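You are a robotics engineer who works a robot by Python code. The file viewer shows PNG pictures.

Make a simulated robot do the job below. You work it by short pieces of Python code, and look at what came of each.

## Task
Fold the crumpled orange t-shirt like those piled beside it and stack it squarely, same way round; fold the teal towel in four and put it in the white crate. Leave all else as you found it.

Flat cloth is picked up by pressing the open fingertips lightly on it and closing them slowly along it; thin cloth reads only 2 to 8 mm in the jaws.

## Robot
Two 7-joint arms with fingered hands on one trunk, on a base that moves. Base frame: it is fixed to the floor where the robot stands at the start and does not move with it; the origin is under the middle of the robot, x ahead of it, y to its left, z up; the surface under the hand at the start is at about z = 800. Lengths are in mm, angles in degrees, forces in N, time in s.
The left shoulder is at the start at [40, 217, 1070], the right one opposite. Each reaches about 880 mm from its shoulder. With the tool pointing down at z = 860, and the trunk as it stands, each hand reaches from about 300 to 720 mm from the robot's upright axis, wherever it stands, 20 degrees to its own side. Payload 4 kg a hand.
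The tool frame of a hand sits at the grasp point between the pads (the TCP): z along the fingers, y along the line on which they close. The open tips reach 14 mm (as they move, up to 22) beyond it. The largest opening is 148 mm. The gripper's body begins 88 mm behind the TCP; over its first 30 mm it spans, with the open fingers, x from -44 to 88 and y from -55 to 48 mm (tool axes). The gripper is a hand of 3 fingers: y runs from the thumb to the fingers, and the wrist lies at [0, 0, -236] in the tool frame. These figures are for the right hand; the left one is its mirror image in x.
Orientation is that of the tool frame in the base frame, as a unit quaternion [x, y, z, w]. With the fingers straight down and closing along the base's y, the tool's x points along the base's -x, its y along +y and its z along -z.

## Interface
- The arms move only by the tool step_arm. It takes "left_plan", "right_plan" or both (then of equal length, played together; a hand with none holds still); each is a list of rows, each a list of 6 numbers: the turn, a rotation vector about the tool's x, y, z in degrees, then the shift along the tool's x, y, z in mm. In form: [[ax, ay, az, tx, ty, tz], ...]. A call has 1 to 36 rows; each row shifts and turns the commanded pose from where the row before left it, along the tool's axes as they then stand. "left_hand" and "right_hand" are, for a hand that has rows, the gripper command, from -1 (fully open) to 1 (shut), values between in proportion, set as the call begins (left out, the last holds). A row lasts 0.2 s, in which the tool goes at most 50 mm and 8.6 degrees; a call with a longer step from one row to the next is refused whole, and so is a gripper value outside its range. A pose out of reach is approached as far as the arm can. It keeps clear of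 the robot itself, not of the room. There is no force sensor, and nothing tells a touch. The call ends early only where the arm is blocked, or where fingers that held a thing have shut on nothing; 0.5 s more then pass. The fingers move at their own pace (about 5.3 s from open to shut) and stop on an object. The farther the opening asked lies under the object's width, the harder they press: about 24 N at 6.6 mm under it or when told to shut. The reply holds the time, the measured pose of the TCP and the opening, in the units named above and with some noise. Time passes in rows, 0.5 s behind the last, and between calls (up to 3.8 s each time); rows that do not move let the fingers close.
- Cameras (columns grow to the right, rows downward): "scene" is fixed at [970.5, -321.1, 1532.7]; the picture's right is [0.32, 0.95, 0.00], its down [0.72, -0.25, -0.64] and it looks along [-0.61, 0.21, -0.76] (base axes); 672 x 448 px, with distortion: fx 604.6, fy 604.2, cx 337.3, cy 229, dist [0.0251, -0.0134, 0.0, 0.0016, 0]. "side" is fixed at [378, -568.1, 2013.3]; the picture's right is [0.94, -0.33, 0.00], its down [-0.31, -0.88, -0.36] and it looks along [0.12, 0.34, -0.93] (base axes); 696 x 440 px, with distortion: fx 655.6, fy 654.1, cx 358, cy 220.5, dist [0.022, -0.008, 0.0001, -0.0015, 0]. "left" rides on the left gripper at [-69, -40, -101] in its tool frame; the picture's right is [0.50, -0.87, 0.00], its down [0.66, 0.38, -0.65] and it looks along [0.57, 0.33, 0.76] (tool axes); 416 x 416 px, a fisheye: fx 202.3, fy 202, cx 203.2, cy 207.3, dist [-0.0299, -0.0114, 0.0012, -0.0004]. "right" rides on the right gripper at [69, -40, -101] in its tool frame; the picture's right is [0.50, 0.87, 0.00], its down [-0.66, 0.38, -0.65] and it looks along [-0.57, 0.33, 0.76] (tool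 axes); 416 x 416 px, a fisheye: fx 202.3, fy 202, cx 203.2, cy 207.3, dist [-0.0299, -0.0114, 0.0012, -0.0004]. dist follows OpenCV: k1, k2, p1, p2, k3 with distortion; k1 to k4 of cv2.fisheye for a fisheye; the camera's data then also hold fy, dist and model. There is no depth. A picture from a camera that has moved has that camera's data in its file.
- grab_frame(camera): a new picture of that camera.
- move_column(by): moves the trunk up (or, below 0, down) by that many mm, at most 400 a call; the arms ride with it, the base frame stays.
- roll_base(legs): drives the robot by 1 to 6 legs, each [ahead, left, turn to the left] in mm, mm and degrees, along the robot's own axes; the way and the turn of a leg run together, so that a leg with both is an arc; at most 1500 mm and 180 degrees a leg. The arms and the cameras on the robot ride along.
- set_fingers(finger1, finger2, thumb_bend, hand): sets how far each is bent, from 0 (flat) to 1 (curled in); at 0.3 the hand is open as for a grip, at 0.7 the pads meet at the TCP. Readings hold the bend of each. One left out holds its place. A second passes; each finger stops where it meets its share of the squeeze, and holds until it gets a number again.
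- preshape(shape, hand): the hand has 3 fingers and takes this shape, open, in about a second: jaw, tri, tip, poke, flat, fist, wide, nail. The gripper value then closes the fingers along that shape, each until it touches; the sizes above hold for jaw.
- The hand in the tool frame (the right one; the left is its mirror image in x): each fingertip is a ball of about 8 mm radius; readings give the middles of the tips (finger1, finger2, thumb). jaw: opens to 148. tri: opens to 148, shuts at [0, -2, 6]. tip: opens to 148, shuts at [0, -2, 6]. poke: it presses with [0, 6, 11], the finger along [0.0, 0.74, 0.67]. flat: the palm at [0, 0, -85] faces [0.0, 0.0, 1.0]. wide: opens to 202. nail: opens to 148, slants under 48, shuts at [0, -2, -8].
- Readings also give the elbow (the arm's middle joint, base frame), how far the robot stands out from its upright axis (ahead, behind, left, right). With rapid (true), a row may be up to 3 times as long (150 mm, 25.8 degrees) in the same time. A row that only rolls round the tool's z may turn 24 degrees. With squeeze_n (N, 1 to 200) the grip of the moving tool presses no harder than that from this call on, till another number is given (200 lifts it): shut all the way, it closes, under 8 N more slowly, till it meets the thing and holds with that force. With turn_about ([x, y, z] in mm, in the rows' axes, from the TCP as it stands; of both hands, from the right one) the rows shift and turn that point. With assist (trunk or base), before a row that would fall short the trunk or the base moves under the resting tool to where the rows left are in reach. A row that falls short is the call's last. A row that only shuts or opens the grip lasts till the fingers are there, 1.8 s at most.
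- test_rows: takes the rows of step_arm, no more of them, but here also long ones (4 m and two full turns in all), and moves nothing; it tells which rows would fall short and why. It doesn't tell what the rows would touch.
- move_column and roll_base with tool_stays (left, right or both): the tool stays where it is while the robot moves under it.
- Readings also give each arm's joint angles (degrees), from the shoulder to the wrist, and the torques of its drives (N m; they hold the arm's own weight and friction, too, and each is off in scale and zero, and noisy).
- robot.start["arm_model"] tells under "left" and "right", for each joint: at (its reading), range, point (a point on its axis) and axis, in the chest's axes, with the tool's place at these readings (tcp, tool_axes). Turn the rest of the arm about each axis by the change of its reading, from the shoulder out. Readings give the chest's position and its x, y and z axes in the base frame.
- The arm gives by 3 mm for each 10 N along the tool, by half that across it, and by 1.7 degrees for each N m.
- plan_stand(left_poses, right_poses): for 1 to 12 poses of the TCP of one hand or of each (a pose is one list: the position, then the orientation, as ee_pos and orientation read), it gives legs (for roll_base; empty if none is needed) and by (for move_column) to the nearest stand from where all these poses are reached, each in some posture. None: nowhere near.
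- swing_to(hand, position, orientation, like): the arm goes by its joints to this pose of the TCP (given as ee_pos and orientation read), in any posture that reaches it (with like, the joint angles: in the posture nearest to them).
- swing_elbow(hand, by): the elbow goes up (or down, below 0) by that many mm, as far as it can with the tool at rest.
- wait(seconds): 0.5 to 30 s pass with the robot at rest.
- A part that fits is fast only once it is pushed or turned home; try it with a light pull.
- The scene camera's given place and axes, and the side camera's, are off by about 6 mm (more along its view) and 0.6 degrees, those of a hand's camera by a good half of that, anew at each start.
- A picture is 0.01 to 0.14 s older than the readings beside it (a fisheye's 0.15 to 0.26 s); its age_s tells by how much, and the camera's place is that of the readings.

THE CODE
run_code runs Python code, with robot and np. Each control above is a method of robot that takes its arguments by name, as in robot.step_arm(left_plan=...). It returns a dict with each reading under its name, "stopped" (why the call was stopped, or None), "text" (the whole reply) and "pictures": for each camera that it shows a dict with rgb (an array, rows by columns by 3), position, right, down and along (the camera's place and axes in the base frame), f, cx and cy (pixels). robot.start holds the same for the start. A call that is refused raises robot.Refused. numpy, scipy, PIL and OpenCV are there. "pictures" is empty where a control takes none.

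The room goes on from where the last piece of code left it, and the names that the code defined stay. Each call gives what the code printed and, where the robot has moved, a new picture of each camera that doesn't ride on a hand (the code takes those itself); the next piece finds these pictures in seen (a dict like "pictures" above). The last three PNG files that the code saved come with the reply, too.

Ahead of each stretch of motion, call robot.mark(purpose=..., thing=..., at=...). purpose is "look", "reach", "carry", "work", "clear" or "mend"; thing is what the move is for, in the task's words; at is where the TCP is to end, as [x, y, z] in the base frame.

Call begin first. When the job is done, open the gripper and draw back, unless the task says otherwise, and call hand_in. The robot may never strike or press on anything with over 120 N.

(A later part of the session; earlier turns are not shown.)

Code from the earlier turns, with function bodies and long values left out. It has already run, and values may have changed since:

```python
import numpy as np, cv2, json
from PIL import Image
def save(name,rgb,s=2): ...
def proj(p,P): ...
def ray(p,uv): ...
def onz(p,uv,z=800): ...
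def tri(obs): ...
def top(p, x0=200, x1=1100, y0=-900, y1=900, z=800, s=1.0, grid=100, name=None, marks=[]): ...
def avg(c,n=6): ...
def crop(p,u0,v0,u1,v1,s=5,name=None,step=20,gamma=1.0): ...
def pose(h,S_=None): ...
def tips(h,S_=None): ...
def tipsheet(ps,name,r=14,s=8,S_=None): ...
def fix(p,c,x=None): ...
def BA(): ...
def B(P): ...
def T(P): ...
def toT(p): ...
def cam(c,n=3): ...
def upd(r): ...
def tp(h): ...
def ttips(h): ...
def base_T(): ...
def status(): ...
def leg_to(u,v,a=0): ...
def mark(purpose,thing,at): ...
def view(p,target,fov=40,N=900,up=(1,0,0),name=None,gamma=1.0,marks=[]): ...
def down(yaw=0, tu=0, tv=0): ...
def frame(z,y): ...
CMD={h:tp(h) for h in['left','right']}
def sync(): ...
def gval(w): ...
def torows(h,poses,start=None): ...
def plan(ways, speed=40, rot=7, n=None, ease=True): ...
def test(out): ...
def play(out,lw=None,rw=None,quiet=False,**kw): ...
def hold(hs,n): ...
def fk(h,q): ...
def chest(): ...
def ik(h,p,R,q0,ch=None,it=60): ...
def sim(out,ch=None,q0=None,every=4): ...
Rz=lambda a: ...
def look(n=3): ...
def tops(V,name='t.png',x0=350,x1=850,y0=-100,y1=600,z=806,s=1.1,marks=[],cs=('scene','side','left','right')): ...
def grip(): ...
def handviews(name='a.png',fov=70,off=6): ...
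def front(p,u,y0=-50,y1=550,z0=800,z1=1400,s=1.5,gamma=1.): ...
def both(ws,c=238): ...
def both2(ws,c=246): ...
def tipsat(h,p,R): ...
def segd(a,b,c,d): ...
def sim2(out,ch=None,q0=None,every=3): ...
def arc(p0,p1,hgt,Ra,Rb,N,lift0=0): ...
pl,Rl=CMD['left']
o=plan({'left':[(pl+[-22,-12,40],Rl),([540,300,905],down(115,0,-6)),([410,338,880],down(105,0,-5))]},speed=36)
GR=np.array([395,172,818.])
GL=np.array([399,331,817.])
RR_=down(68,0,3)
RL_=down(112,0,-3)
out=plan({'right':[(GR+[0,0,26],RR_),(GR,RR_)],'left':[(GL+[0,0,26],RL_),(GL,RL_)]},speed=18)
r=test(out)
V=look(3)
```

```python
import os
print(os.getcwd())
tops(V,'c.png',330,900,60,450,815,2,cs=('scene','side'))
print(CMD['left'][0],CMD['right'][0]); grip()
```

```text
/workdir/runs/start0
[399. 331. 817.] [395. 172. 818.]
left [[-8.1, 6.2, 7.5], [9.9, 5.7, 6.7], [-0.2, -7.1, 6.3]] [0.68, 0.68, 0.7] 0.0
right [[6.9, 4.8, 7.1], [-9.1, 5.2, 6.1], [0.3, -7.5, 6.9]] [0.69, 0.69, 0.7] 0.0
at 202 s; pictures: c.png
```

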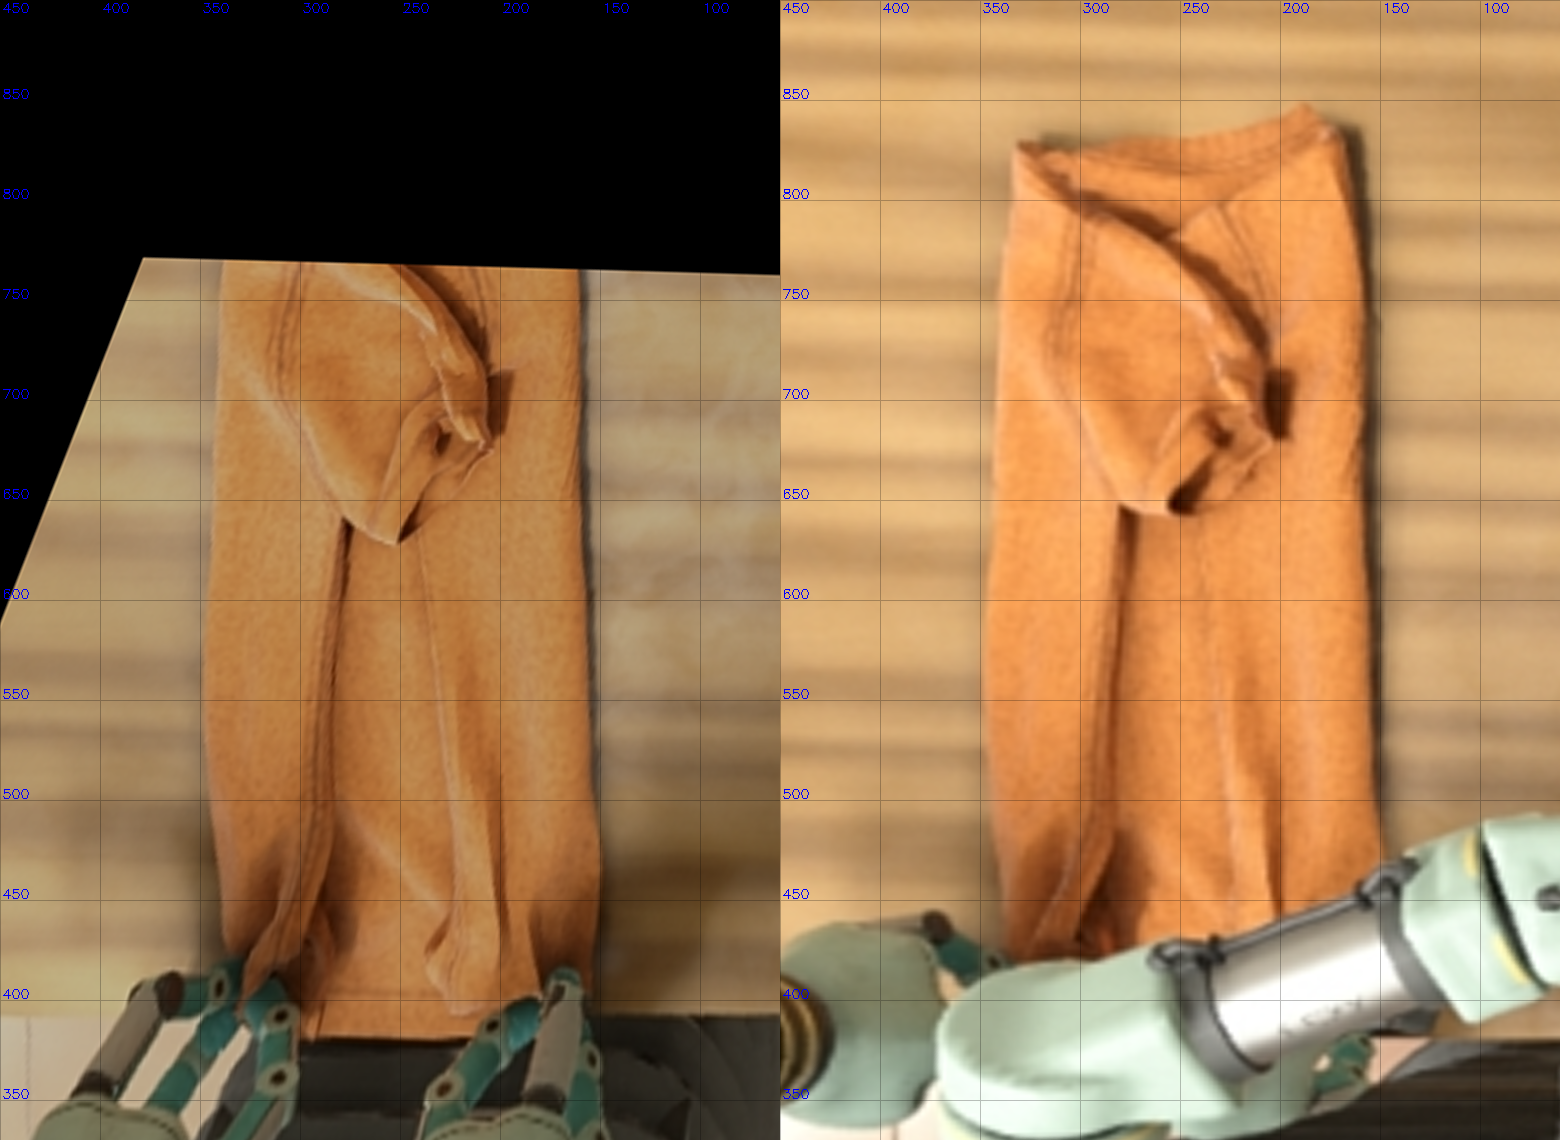

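```python
status()
def hw(ws):
    return {'right':[([u,vr,z],down(68,tu,3)) for u,vr,vl,z,tu in ws],'left':[([u+2,vl,z],down(112,tu,-3)) for u,vr,vl,z,tu in ws]}
ws=[(402,171,331,845,0),(425,171,331,885,0),(470,171,331,925,0),(530,171,331,952,2),(600,171,330,962,5),(680,170,330,950,10),(750,170,329,918,17),(795,170,329,880,22),(812,170,329,852,24)]
full=plan(hw(ws),speed=30)
r=test(full); sim2(full,every=2)
o=plan(hw(ws[:3]),speed=22)
if 'every row is in reach' in r['text']:
    mark('work','orange t-shirt',[812,250,852])
    play(o); grip()
    V=look(3)
    tops(V,'c.png',330,900,60,450,815,2,cs=('scene','side'))
    handviews('b.png',100)
```

```text
t 202.4 stopped None base [ 75.9 242.6   0.6] chest z 1069.1
left [400.7 331.4 818.1] z [ 0.   -0.05 -1.  ] y [-0.93 -0.37  0.02] w 0.0 q [95, 29, -99, 138, -122, 96, 101] elb [ 450.  615. 1094.]
right [394.7 171.9 818.7] z [ 0.    0.05 -1.  ] y [-0.93  0.37  0.02] w 0.0 q [80, 26, -82, 138, -135, 118, 93] elb [ 462. -107. 1016.]
19 rows: every row is in reach
left fingertips at the last pose, as now bent (base frame): [[874.0, 83.0, 842.0], [874.0, 65.0, 848.0], [886.0, 77.0, 851.0]]
right fingertips at the last pose, as now bent (base frame): [[822.0, -78.0, 843.0], [831.0, -65.0, 847.0], [834.0, -80.0, 848.0]]
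1 d 160 2 2  l [99, 30, -95, 135, -115, 97, 96] e0 elb [445, 619, 1121] r [84, 27, -78, 135, -129, 120, 89] e0 elb [463, -111, 1044]
3 d 160 2 2  l [105, 30, -93, 126, -108, 100, 86] e0 elb [436, 622, 1153] r [91, 28, -76, 126, -123, 122, 80] e0 elb [463, -114, 1082]
5 d 160 2 2  l [109, 30, -94, 115, -105, 102, 74] e0 elb [433, 617, 1175] r [96, 28, -77, 116, -121, 122, 70] e0 elb [461, -113, 1111]
7 d 160 2 2  l [111, 27, -96, 104, -105, 103, 64] e0 elb [435, 603, 1186] r [99, 26, -80, 104, -122, 121, 61] e0 elb [461, -104, 1130]
9 d 159 2 2  l [111, 24, -99, 91, -106, 102, 56] e0 elb [443, 583, 1188] r [101, 24, -83, 92, -123, 119, 52] e0 elb [465, -89, 1139]
11 d 160 2 2  l [109, 20, -100, 80, -108, 99, 49] e0 elb [454, 561, 1179] r [100, 21, -85, 81, -126, 114, 46] e0 elb [472, -70, 1135]
13 d 160 2 2  l [105, 17, -101, 69, -111, 94, 45] e0 elb [465, 539, 1160] r [98, 17, -85, 71, -129, 107, 42] e0 elb [479, -49, 1121]
15 d 159 2 2  l [101, 13, -101, 60, -114, 87, 44] e0 elb [476, 517, 1132] r [94, 14, -85, 62, -132, 99, 40] e0 elb [485, -29, 1096]
17 d 159 2 2  l [95, 10, -100, 51, -116, 79, 43] e0 elb [483, 496, 1096] r [89, 11, -84, 53, -135, 89, 40] e0 elb [489, -9, 1065]
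18 d 159 2 2  l [93, 9, -100, 49, -117, 77, 43] e0 elb [484, 492, 1086] r [87, 10, -83, 51, -135, 87, 40] e0 elb [489, -4, 1056]
t 204.6 stopped None base [ 75.9 242.6   0.6] chest z 1069.1
left [473.4 331.1 925.3] z [ 0.   -0.05 -1.  ] y [-0.93 -0.37  0.02] w 0.0 q [107, 30, -93, 121, -106, 102, 79] elb [ 434.  620. 1167.]
right [469.9 171.  925.2] z [-0.    0.05 -1.  ] y [-0.93  0.37  0.02] w 0.0 q [94, 27, -76, 121, -121, 122, 75] elb [ 463. -113. 1103.]
right err [-0.1  0.   0.2] 0.5
left err [1.4 0.1 0.3] 0.2
left [[-8.1, 6.2, 7.5], [9.9, 5.7, 6.7], [-0.2, -7.1, 6.3]] [0.68, 0.68, 0.7] 0.0
right [[6.9, 4.8, 7.1], [-9.1, 5.2, 6.1], [0.3, -7.5, 6.9]] [0.69, 0.69, 0.7] 0.0
at 205 s; pictures: scene, side, c.png, b.png
```

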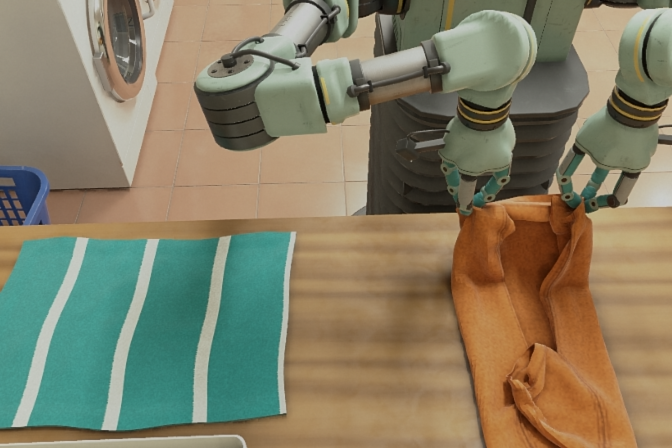

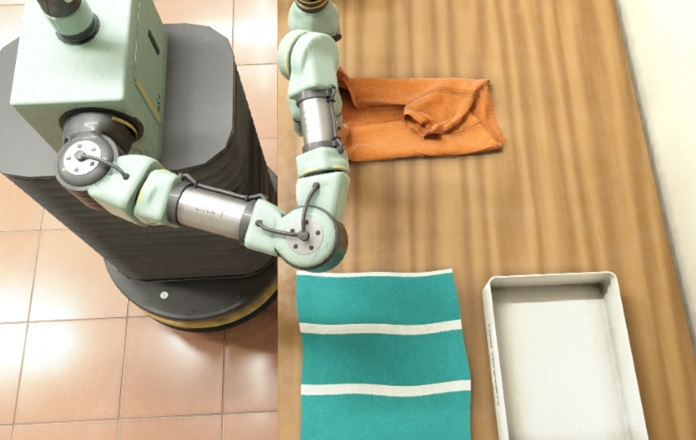

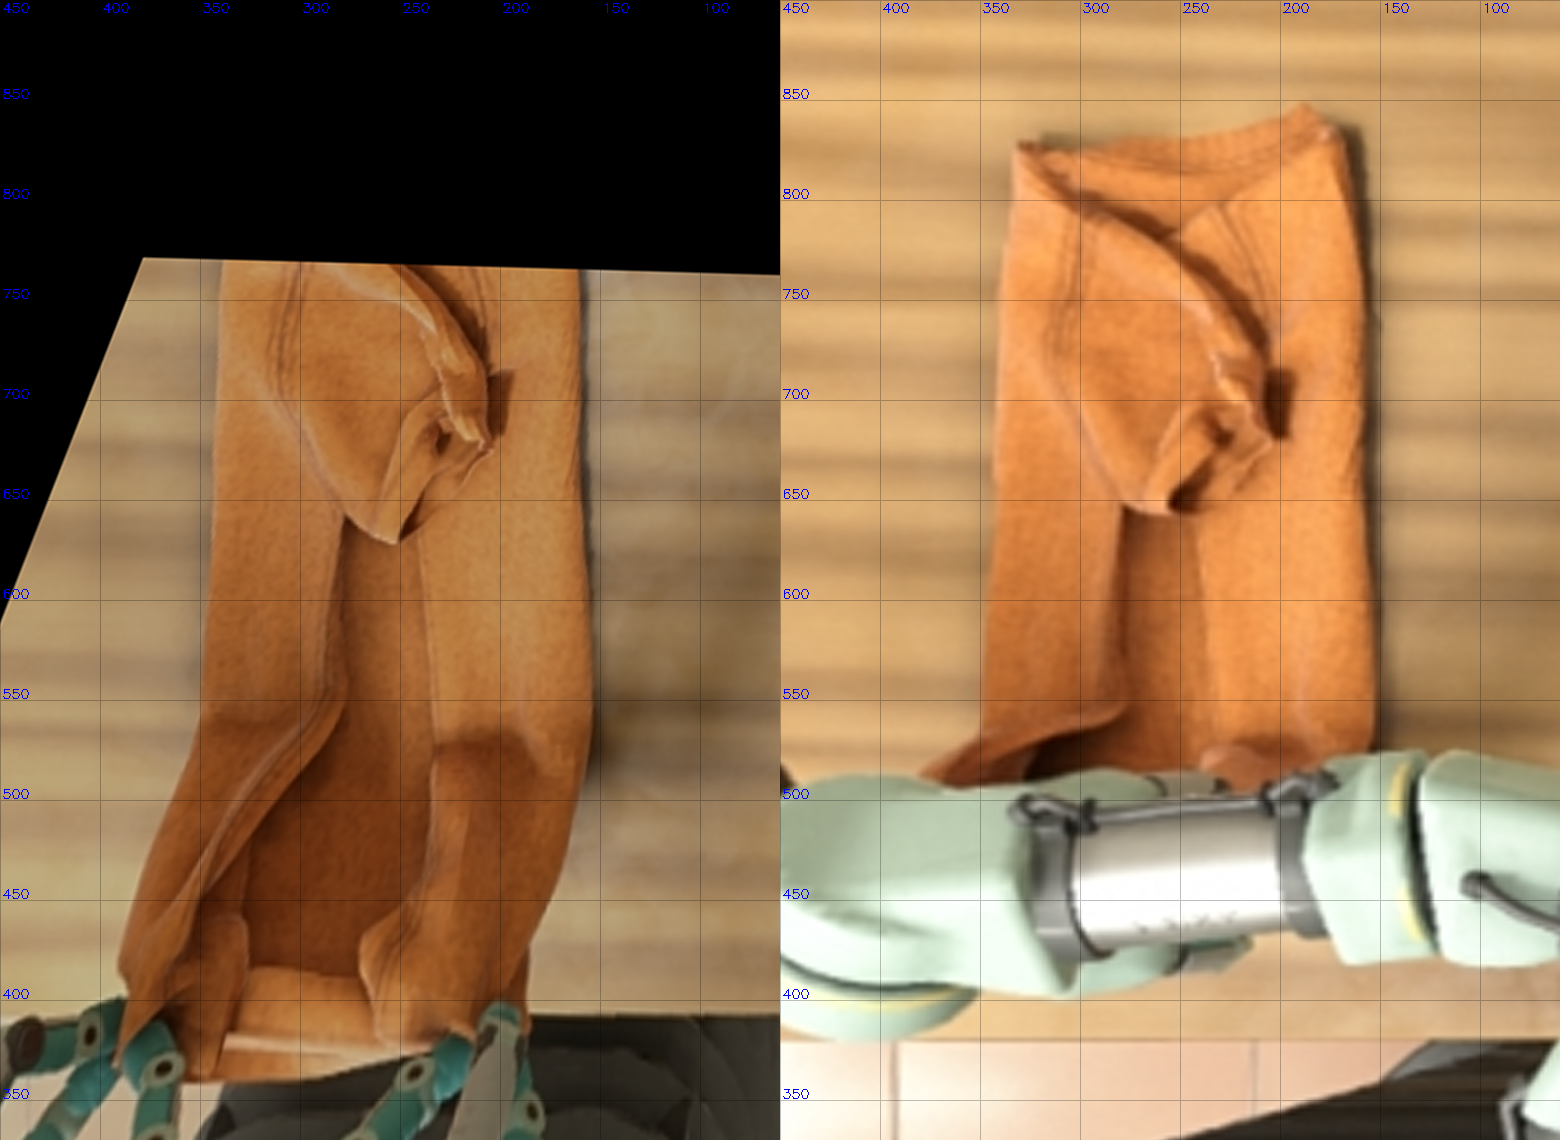

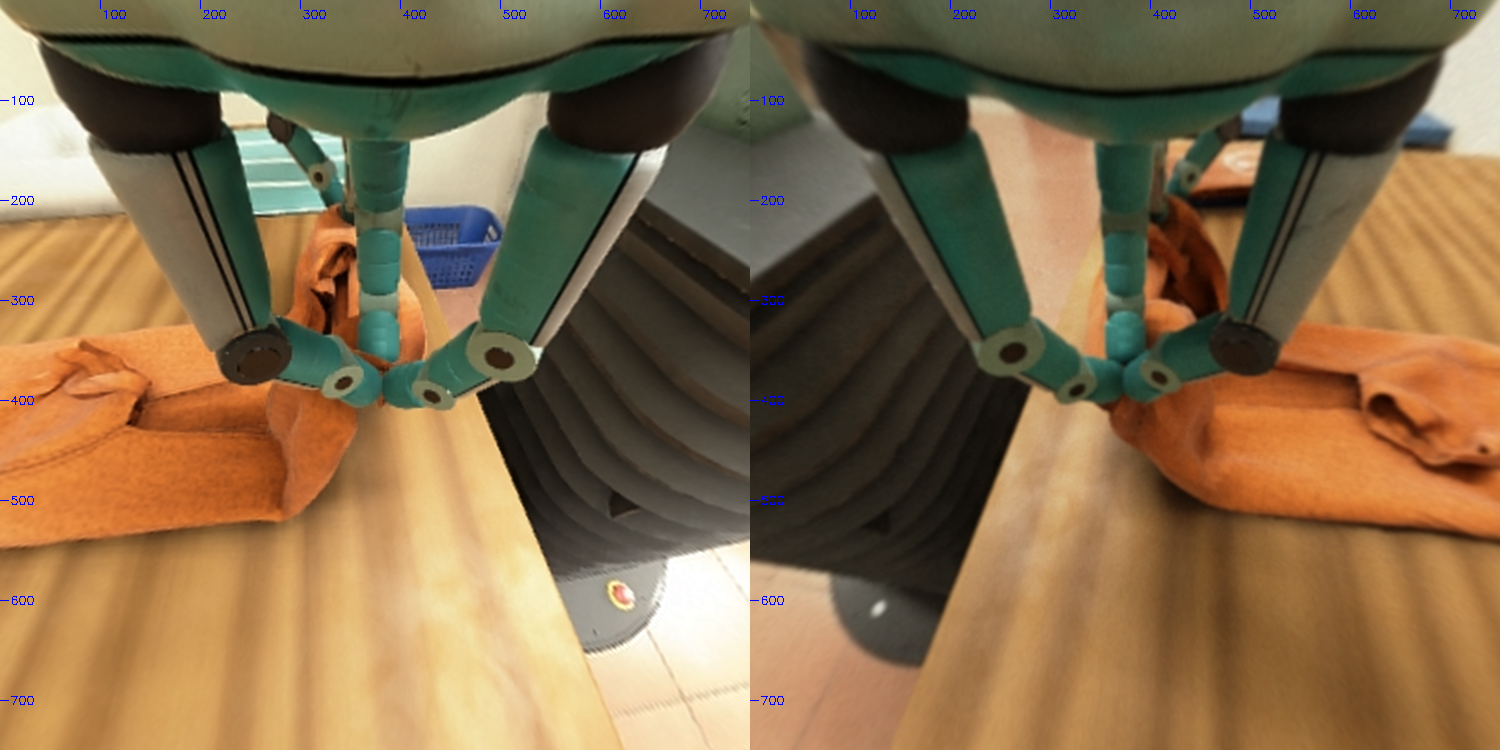

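```python
ws2=[(530,171,331,952,2),(600,171,330,960,4),(680,170,330,946,8),(745,170,329,912,13),(785,170,329,876,18)]
o=plan(hw(ws2),speed=30)
r=test(o)
if 'every row is in reach' in r['text']:
    play(o); grip()
    V=look(3)
    tops(V,'c.png',500,900,100,400,815,2.2)
    handviews('b.png',110)
```

```text
13 rows: every row is in reach
left fingertips at the last pose, as now bent (base frame): [[847.0, 91.0, 867.0], [847.0, 73.0, 872.0], [859.0, 84.0, 874.0]]
right fingertips at the last pose, as now bent (base frame): [[795.0, -69.0, 867.0], [804.0, -57.0, 871.0], [808.0, -71.0, 872.0]]
t 207.9 stopped None base [ 75.9 242.6   0.6] chest z 1069.1
left [788.8 331.  878. ] z [ 0.31 -0.04 -0.95] y [-0.88 -0.39 -0.27] w 0.0 q [98, 11, -101, 54, -114, 85, 41] elb [ 480.  502. 1114.]
right [785.6 171.7 876.7] z [ 0.31  0.05 -0.95] y [-0.88  0.38 -0.27] w 0.0 q [92, 12, -87, 56, -130, 95, 39] elb [ 489.  -14. 1085.]
right err [0.6 1.7 0.7] 0.2
left err [1.8 2.  2. ] 0.6
left [[-8.1, 6.2, 7.5], [9.9, 5.7, 6.7], [-0.2, -7.1, 6.3]] [0.68, 0.68, 0.7] 0.0
right [[6.9, 4.8, 7.1], [-9.1, 5.2, 6.1], [0.3, -7.5, 6.9]] [0.69, 0.69, 0.7] 0.0
at 208 s; pictures: scene, side, c.png, b.png
```

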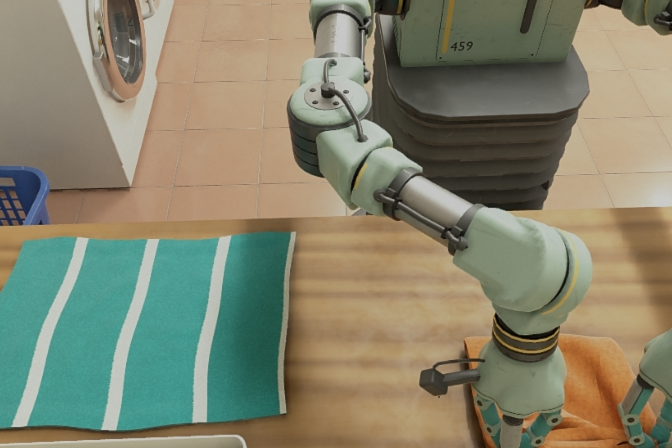

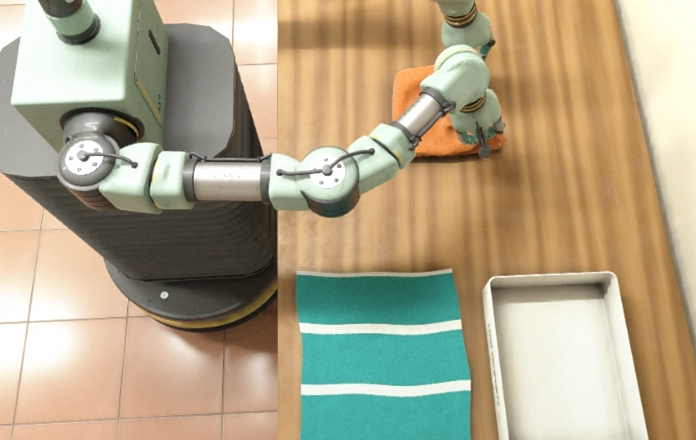

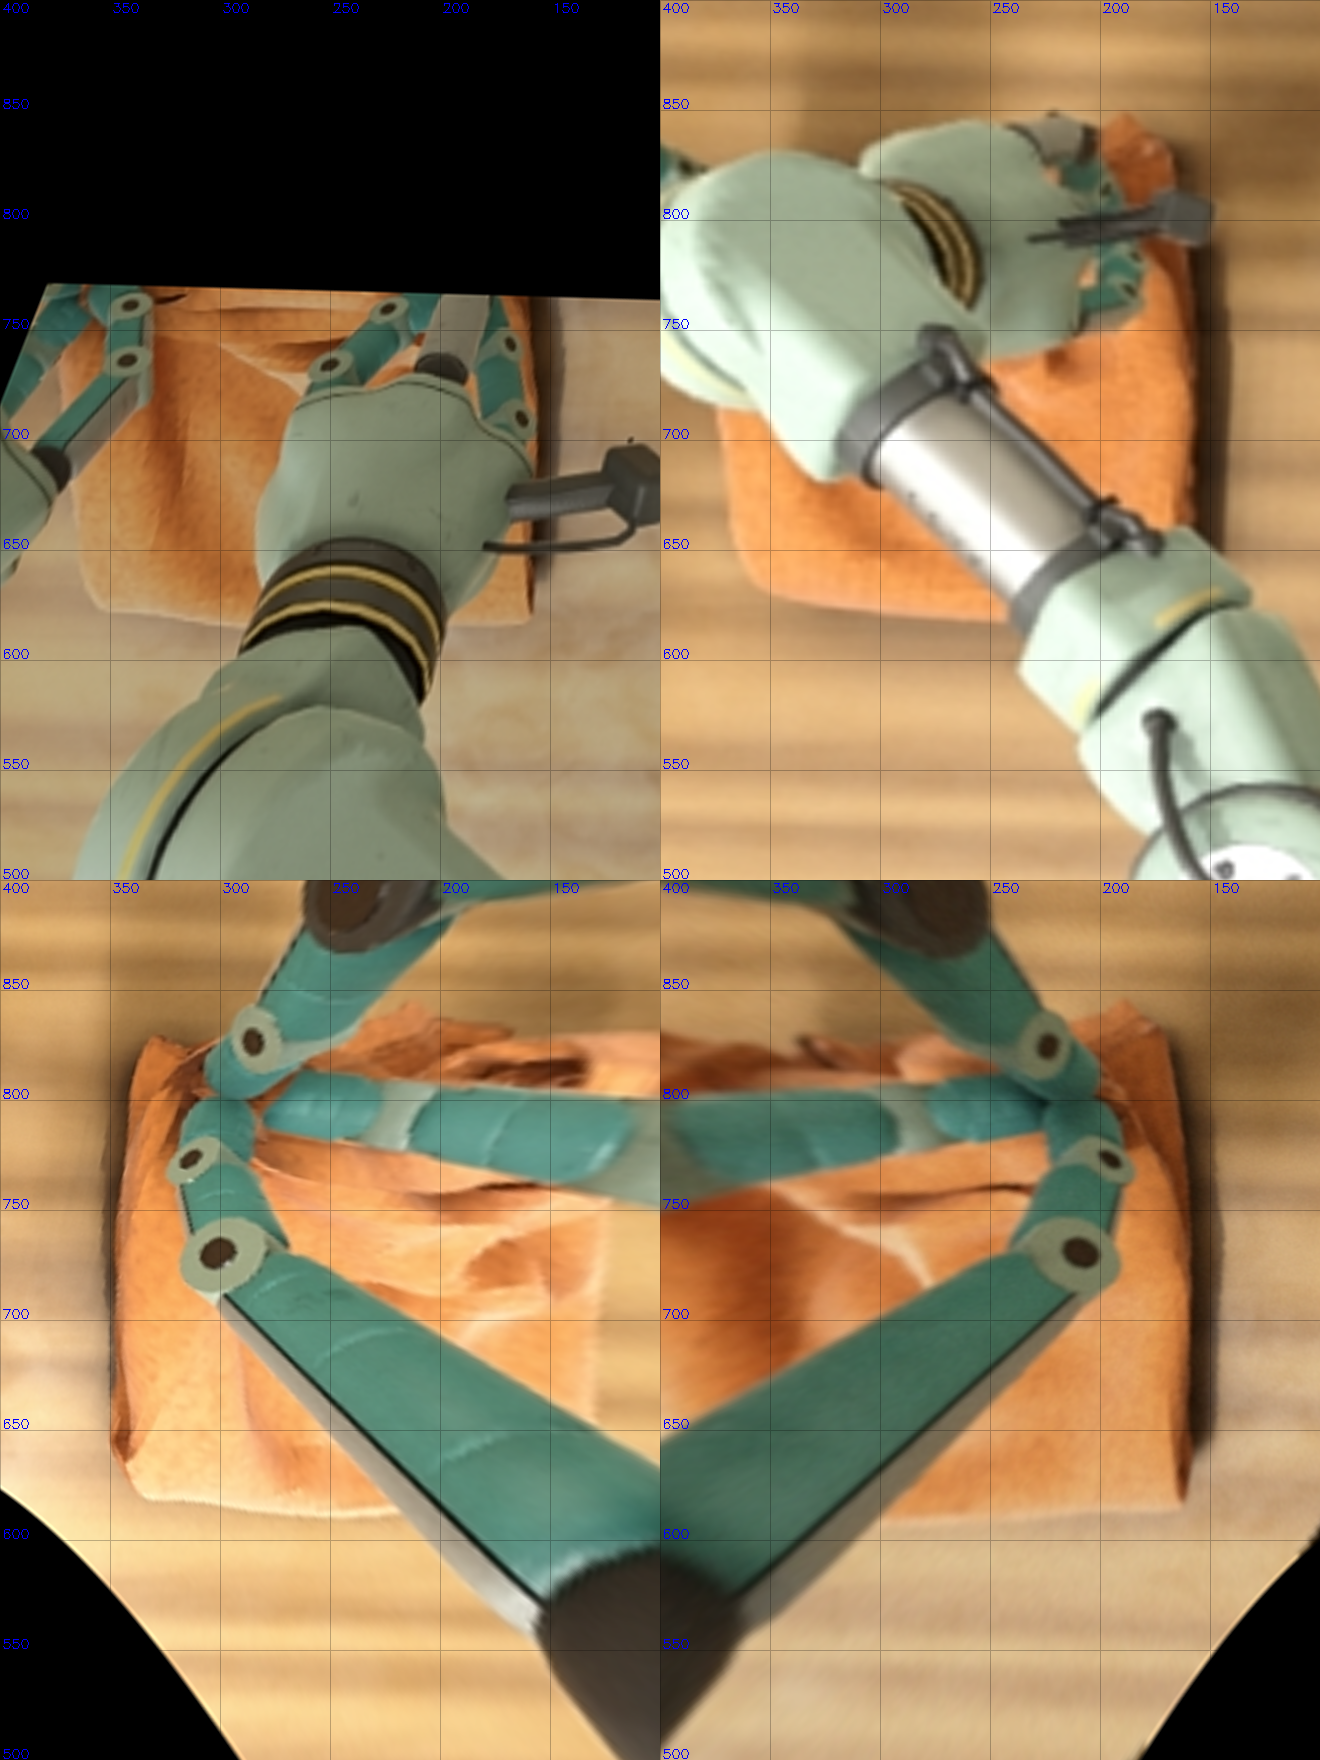

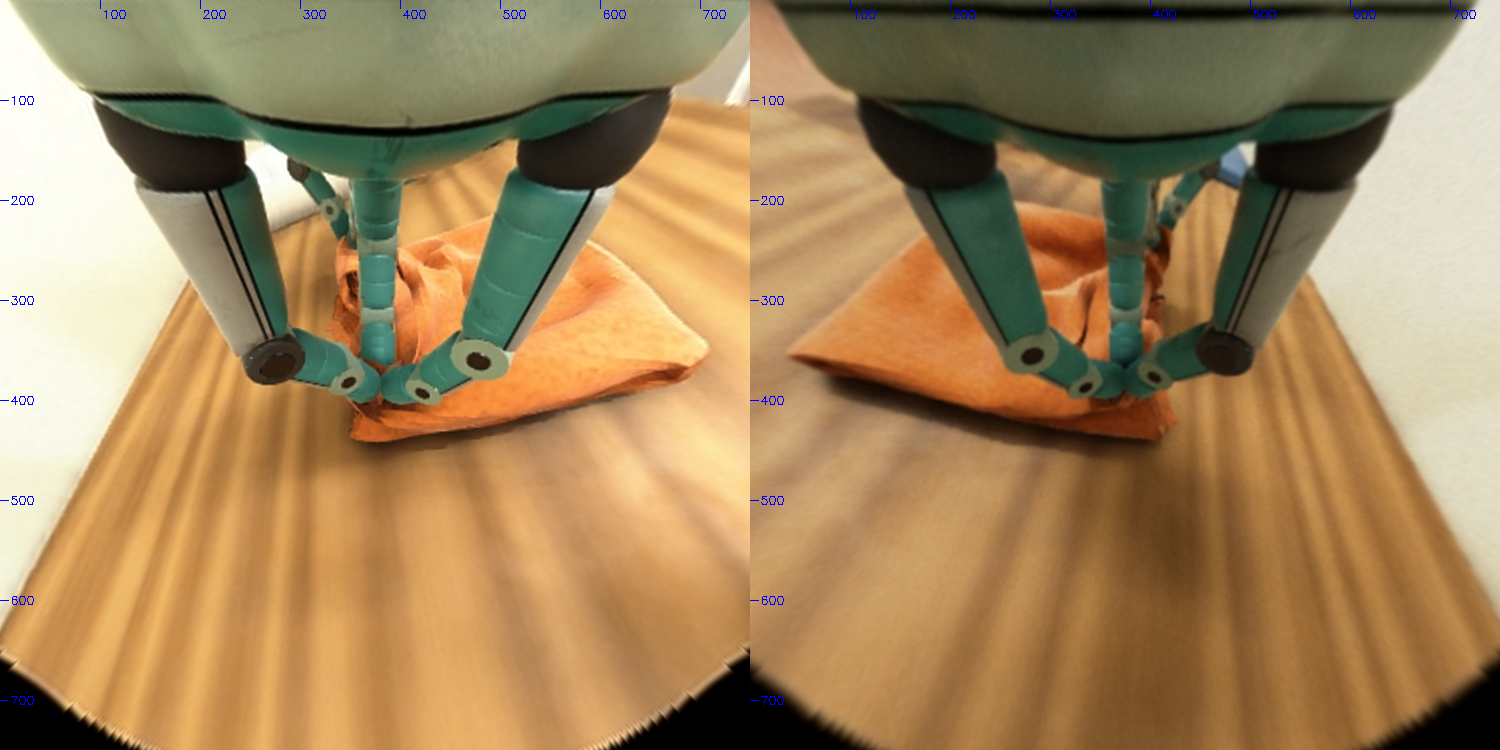

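```python
a=view(V['left'],[770,250,845],fov=70,N=850,up=(0,0,1),gamma=1.4)['im']; b=view(V['right'],[770,250,845],fov=70,N=850,up=(0,0,1),gamma=1.2)['im']
Image.fromarray(np.hstack([a,b])).save('a.png')
crop(V['scene'],440,310,672,448,6,'b.png')
```

```text
at 208 s; pictures: a.png, b.png
```

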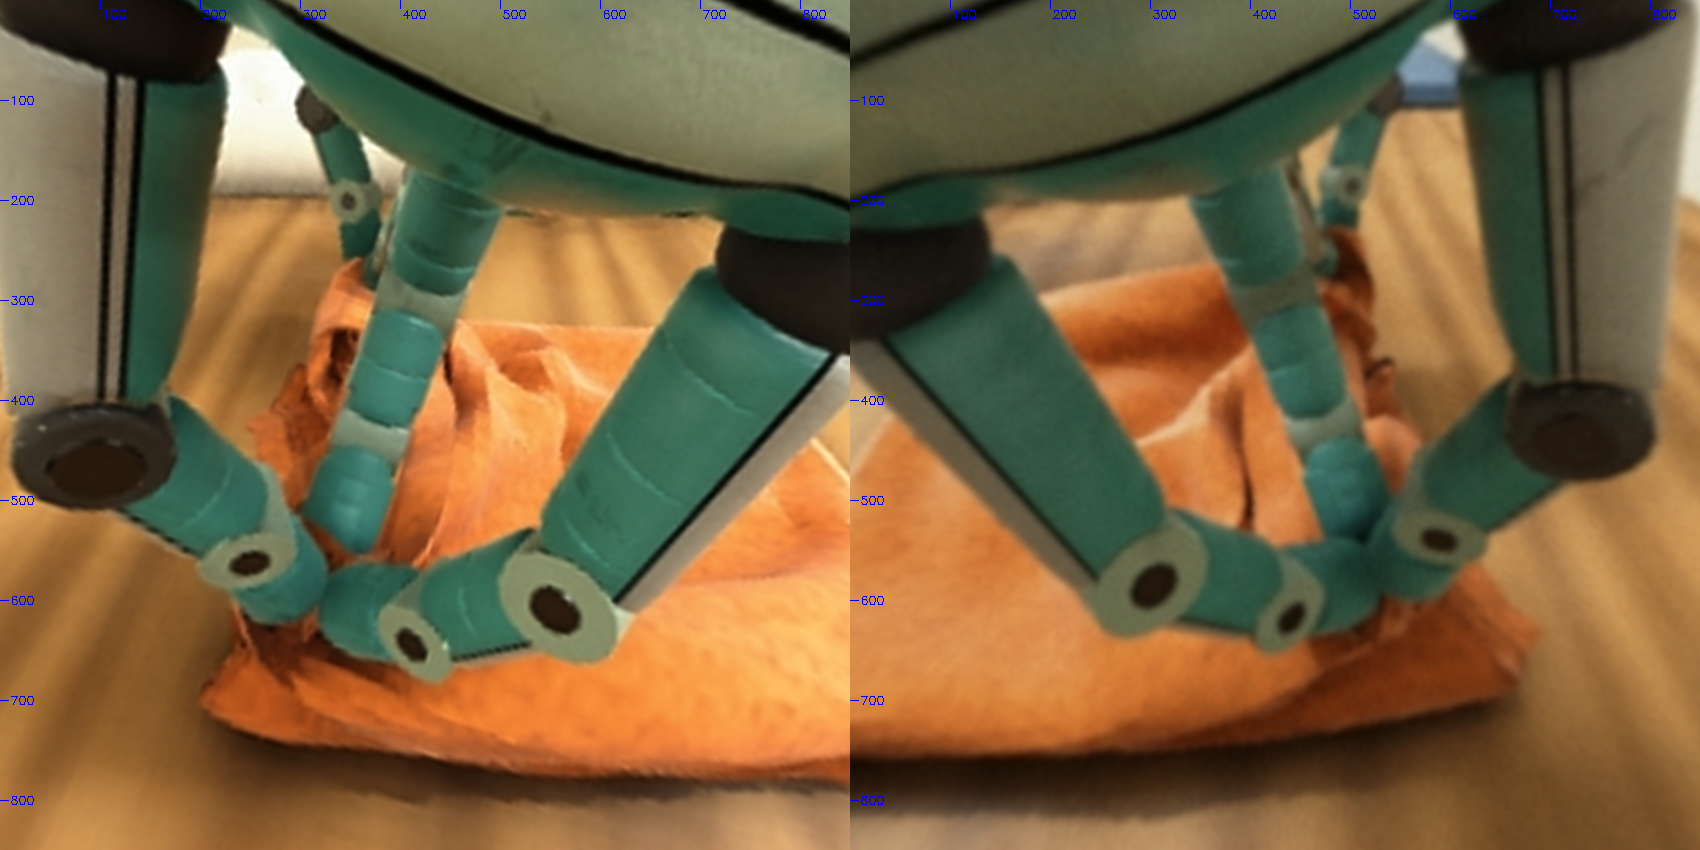

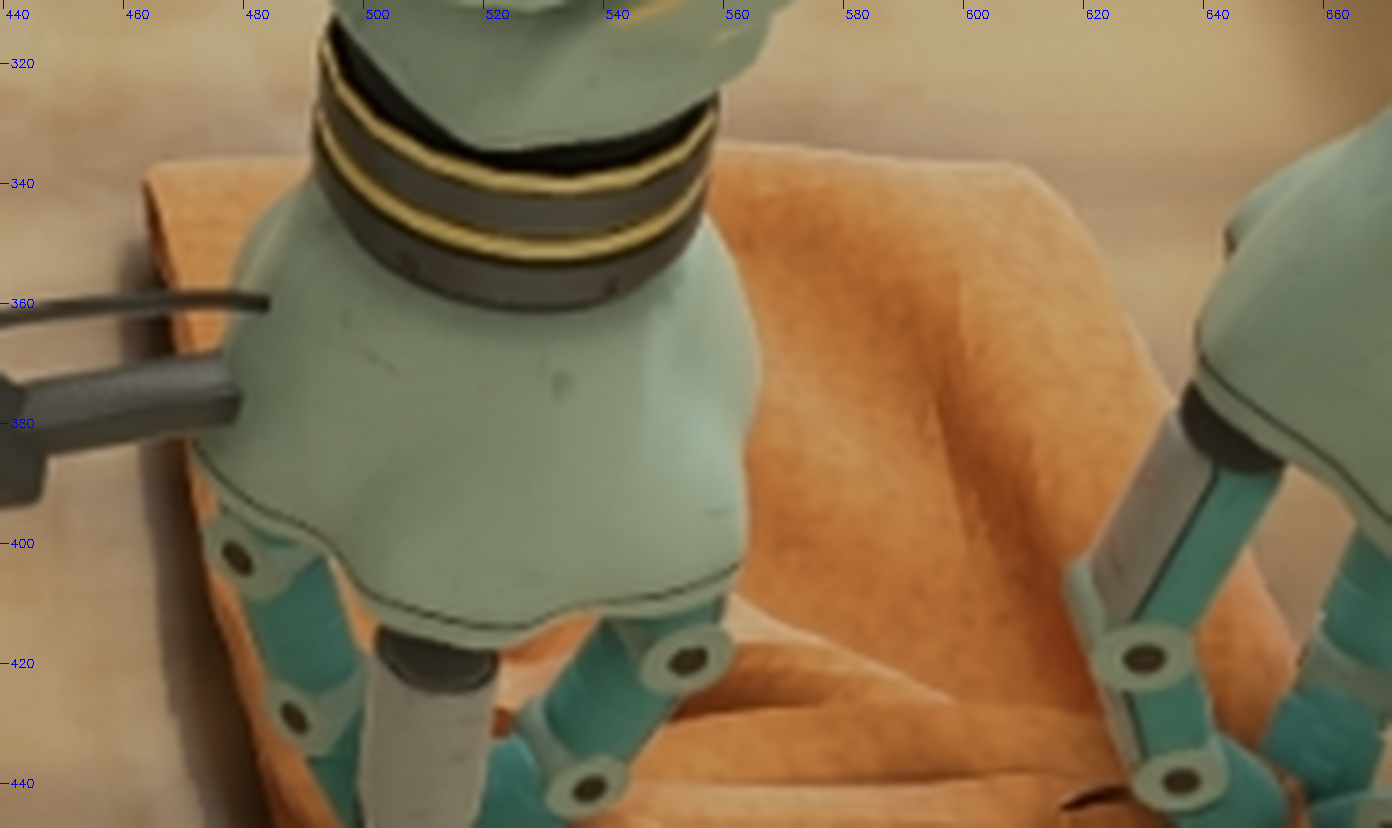

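```python
o=plan(hw([(793,170,329,852,19)]),speed=14)
play(o,quiet=True)
mark('clear','orange t-shirt',[835,250,885])
o1=plan(hw([(796,170,329,853,19.5)]),n=2)
play(o1,lw=32,rw=32,quiet=True)
o=plan(hw([(818,171,328,854,23),(836,171,328,862,27),(838,171,328,890,26)]),speed=16)
r=test(o)
if 'every row is in reach' in r['text']:
    play(o,quiet=True)
    mark('reach','orange t-shirt',[635,252,825])
    o=plan(hw([(780,172,329,925,18),(680,174,330,920,6),(630,175,330,890,3)]),speed=40)
    play(o,lw=48,rw=48); grip()
    V=look(3)
    tops(V,'c.png',550,900,100,400,820,2.2)
    a=view(V['left'],[720,250,825],fov=80,N=850,up=(0,0,1),gamma=1.4)['im']; b=view(V['right'],[720,250,825],fov=80,N=850,up=(0,0,1),gamma=1.2)['im']
    Image.fromarray(np.hstack([a,b])).save('a.png')
```

```text
6 rows: every row is in reach
left fingertips at the last pose, as now bent (base frame): [[891.0, 87.0, 878.0], [894.0, 45.0, 886.0], [927.0, 71.0, 896.0]]
right fingertips at the last pose, as now bent (base frame): [[834.0, -92.0, 876.0], [859.0, -57.0, 885.0], [872.0, -97.0, 895.0]]
t 216.5 stopped None base [ 75.9 242.6   0.6] chest z 1069.1
left [633.4 331.  891.1] z [ 0.06 -0.05 -1.  ] y [-0.92 -0.38 -0.04] w 45.8 q [103, 23, -100, 87, -109, 98, 55] elb [ 459.  574. 1144.]
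right [630.2 175.8 890.8] z [ 0.05  0.05 -1.  ] y [-0.93  0.38 -0.03] w 46.7 q [94, 22, -86, 87, -125, 113, 52] elb [ 476.  -78. 1098.]
right err [0.2 0.8 0.8] 0.2
left err [1.4 1.  1.1] 0.5
left [[-27.1, 16.7, 6.4], [27.3, 16.2, 5.9], [0.1, -32.4, 5.8]] [0.57, 0.57, 0.57] 45.8
right [[27.8, 15.5, 5.9], [-26.4, 16.3, 6.2], [0.8, -32.4, 5.9]] [0.57, 0.57, 0.57] 46.7
at 217 s; pictures: scene, side, c.png, a.png
```

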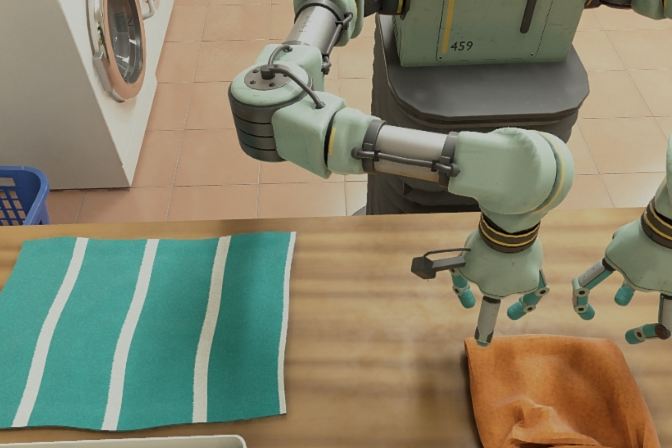

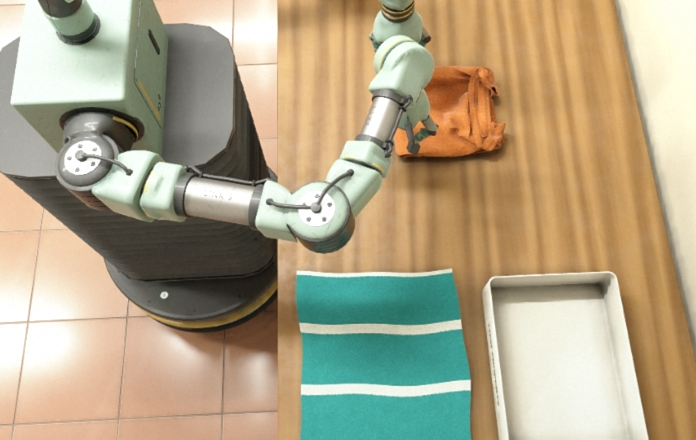

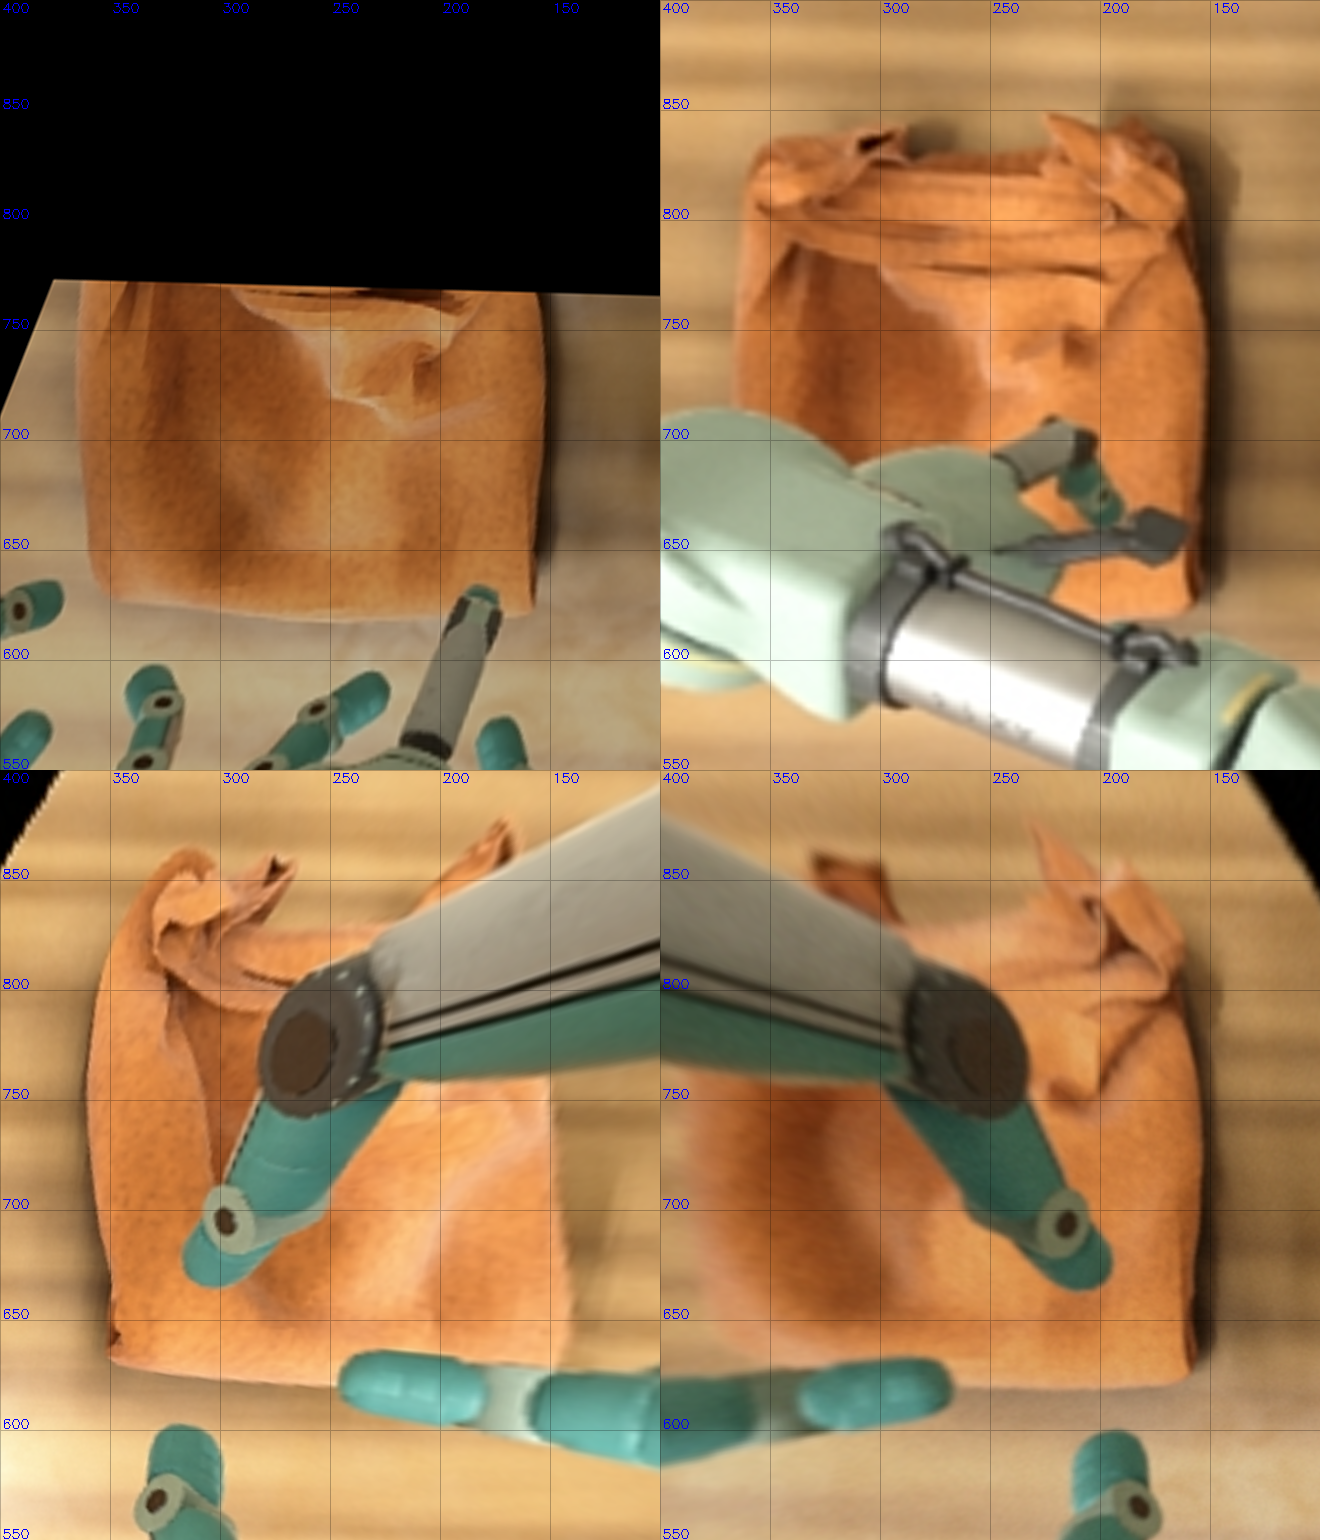

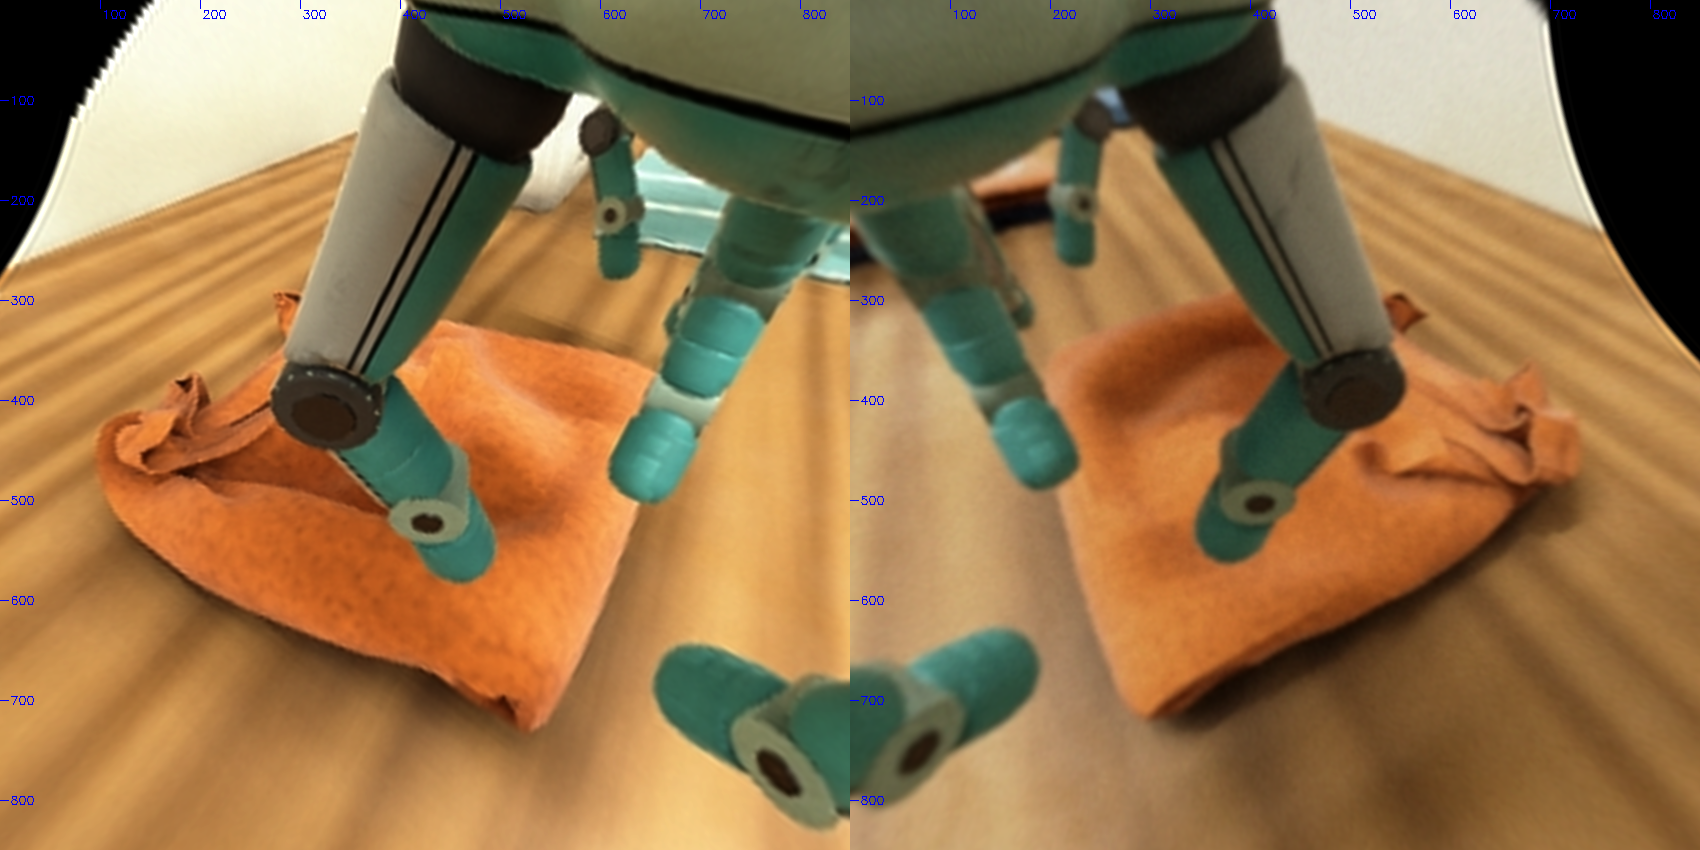

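```python
def gw(z,du=0): return {'right':([640+du,176,z],down(78,6,0)),'left':([646+du,333,z],down(102,6,0))}
ws=[gw(850,-2),gw(824),gw(818.5)]
o=plan({h:[w[h] for w in ws] for h in CMD},speed=18)
r=test(o); sim2(o)
if 'every row is in reach' in r['text']:
    play(o,lw=42,rw=42); grip()
    print(ttips('left'),ttips('right'))
    handviews('b.png',70)
```

```text
6 rows: every row is in reach
left fingertips at the last pose, as now bent (base frame): [[704.0, 157.0, 811.0], [700.0, 103.0, 812.0], [750.0, 126.0, 817.0]]
right fingertips at the last pose, as now bent (base frame): [[637.0, -36.0, 811.0], [664.0, 12.0, 812.0], [692.0, -35.0, 816.0]]
2 d 157 2 2  l [100, 21, -103, 86, -113, 94, 48] e0 elb [467, 565, 1126] r [92, 21, -89, 87, -128, 108, 46] e0 elb [479, -70, 1081]
5 d 157 2 2  l [97, 20, -104, 85, -115, 91, 49] e0 elb [470, 563, 1104] r [88, 20, -90, 87, -130, 105, 46] e0 elb [480, -68, 1058]
t 218.4 stopped None base [ 75.9 242.6   0.6] chest z 1069.2
left [647.3 333.1 821.5] z [ 0.11 -0.   -0.99] y [-0.97 -0.21 -0.1 ] w 43.0 q [97, 21, -104, 86, -115, 91, 50] elb [ 469.  564. 1108.]
right [640.2 177.7 822.4] z [ 0.11 -0.   -0.99] y [-0.97  0.2  -0.11] w 43.0 q [89, 20, -90, 88, -130, 105, 47] elb [ 479.  -69. 1064.]
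left err [1.3 0.1 3. ] 0.3
right err [0.2 1.7 3.9] 0.5
left [[-24.9, 14.2, 6.1], [25.8, 13.4, 5.8], [0.0, -29.1, 5.3]] [0.59, 0.59, 0.58] 43.0
right [[23.7, 13.9, 4.4], [-24.8, 13.5, 5.2], [-0.6, -29.8, 5.6]] [0.59, 0.59, 0.58] 43.0
[[628.82450309 354.43527869 813.37778304]
 [640.31613861 305.07319492 814.97371492]
 [676.08654862 339.34540581 819.22028154]] [[622.41446494 157.33525123 816.00555357]
 [632.7205453  204.73529827 816.27059833]
 [669.98652797 172.22170288 820.11801954]]
at 218 s; pictures: scene, side, b.png
```

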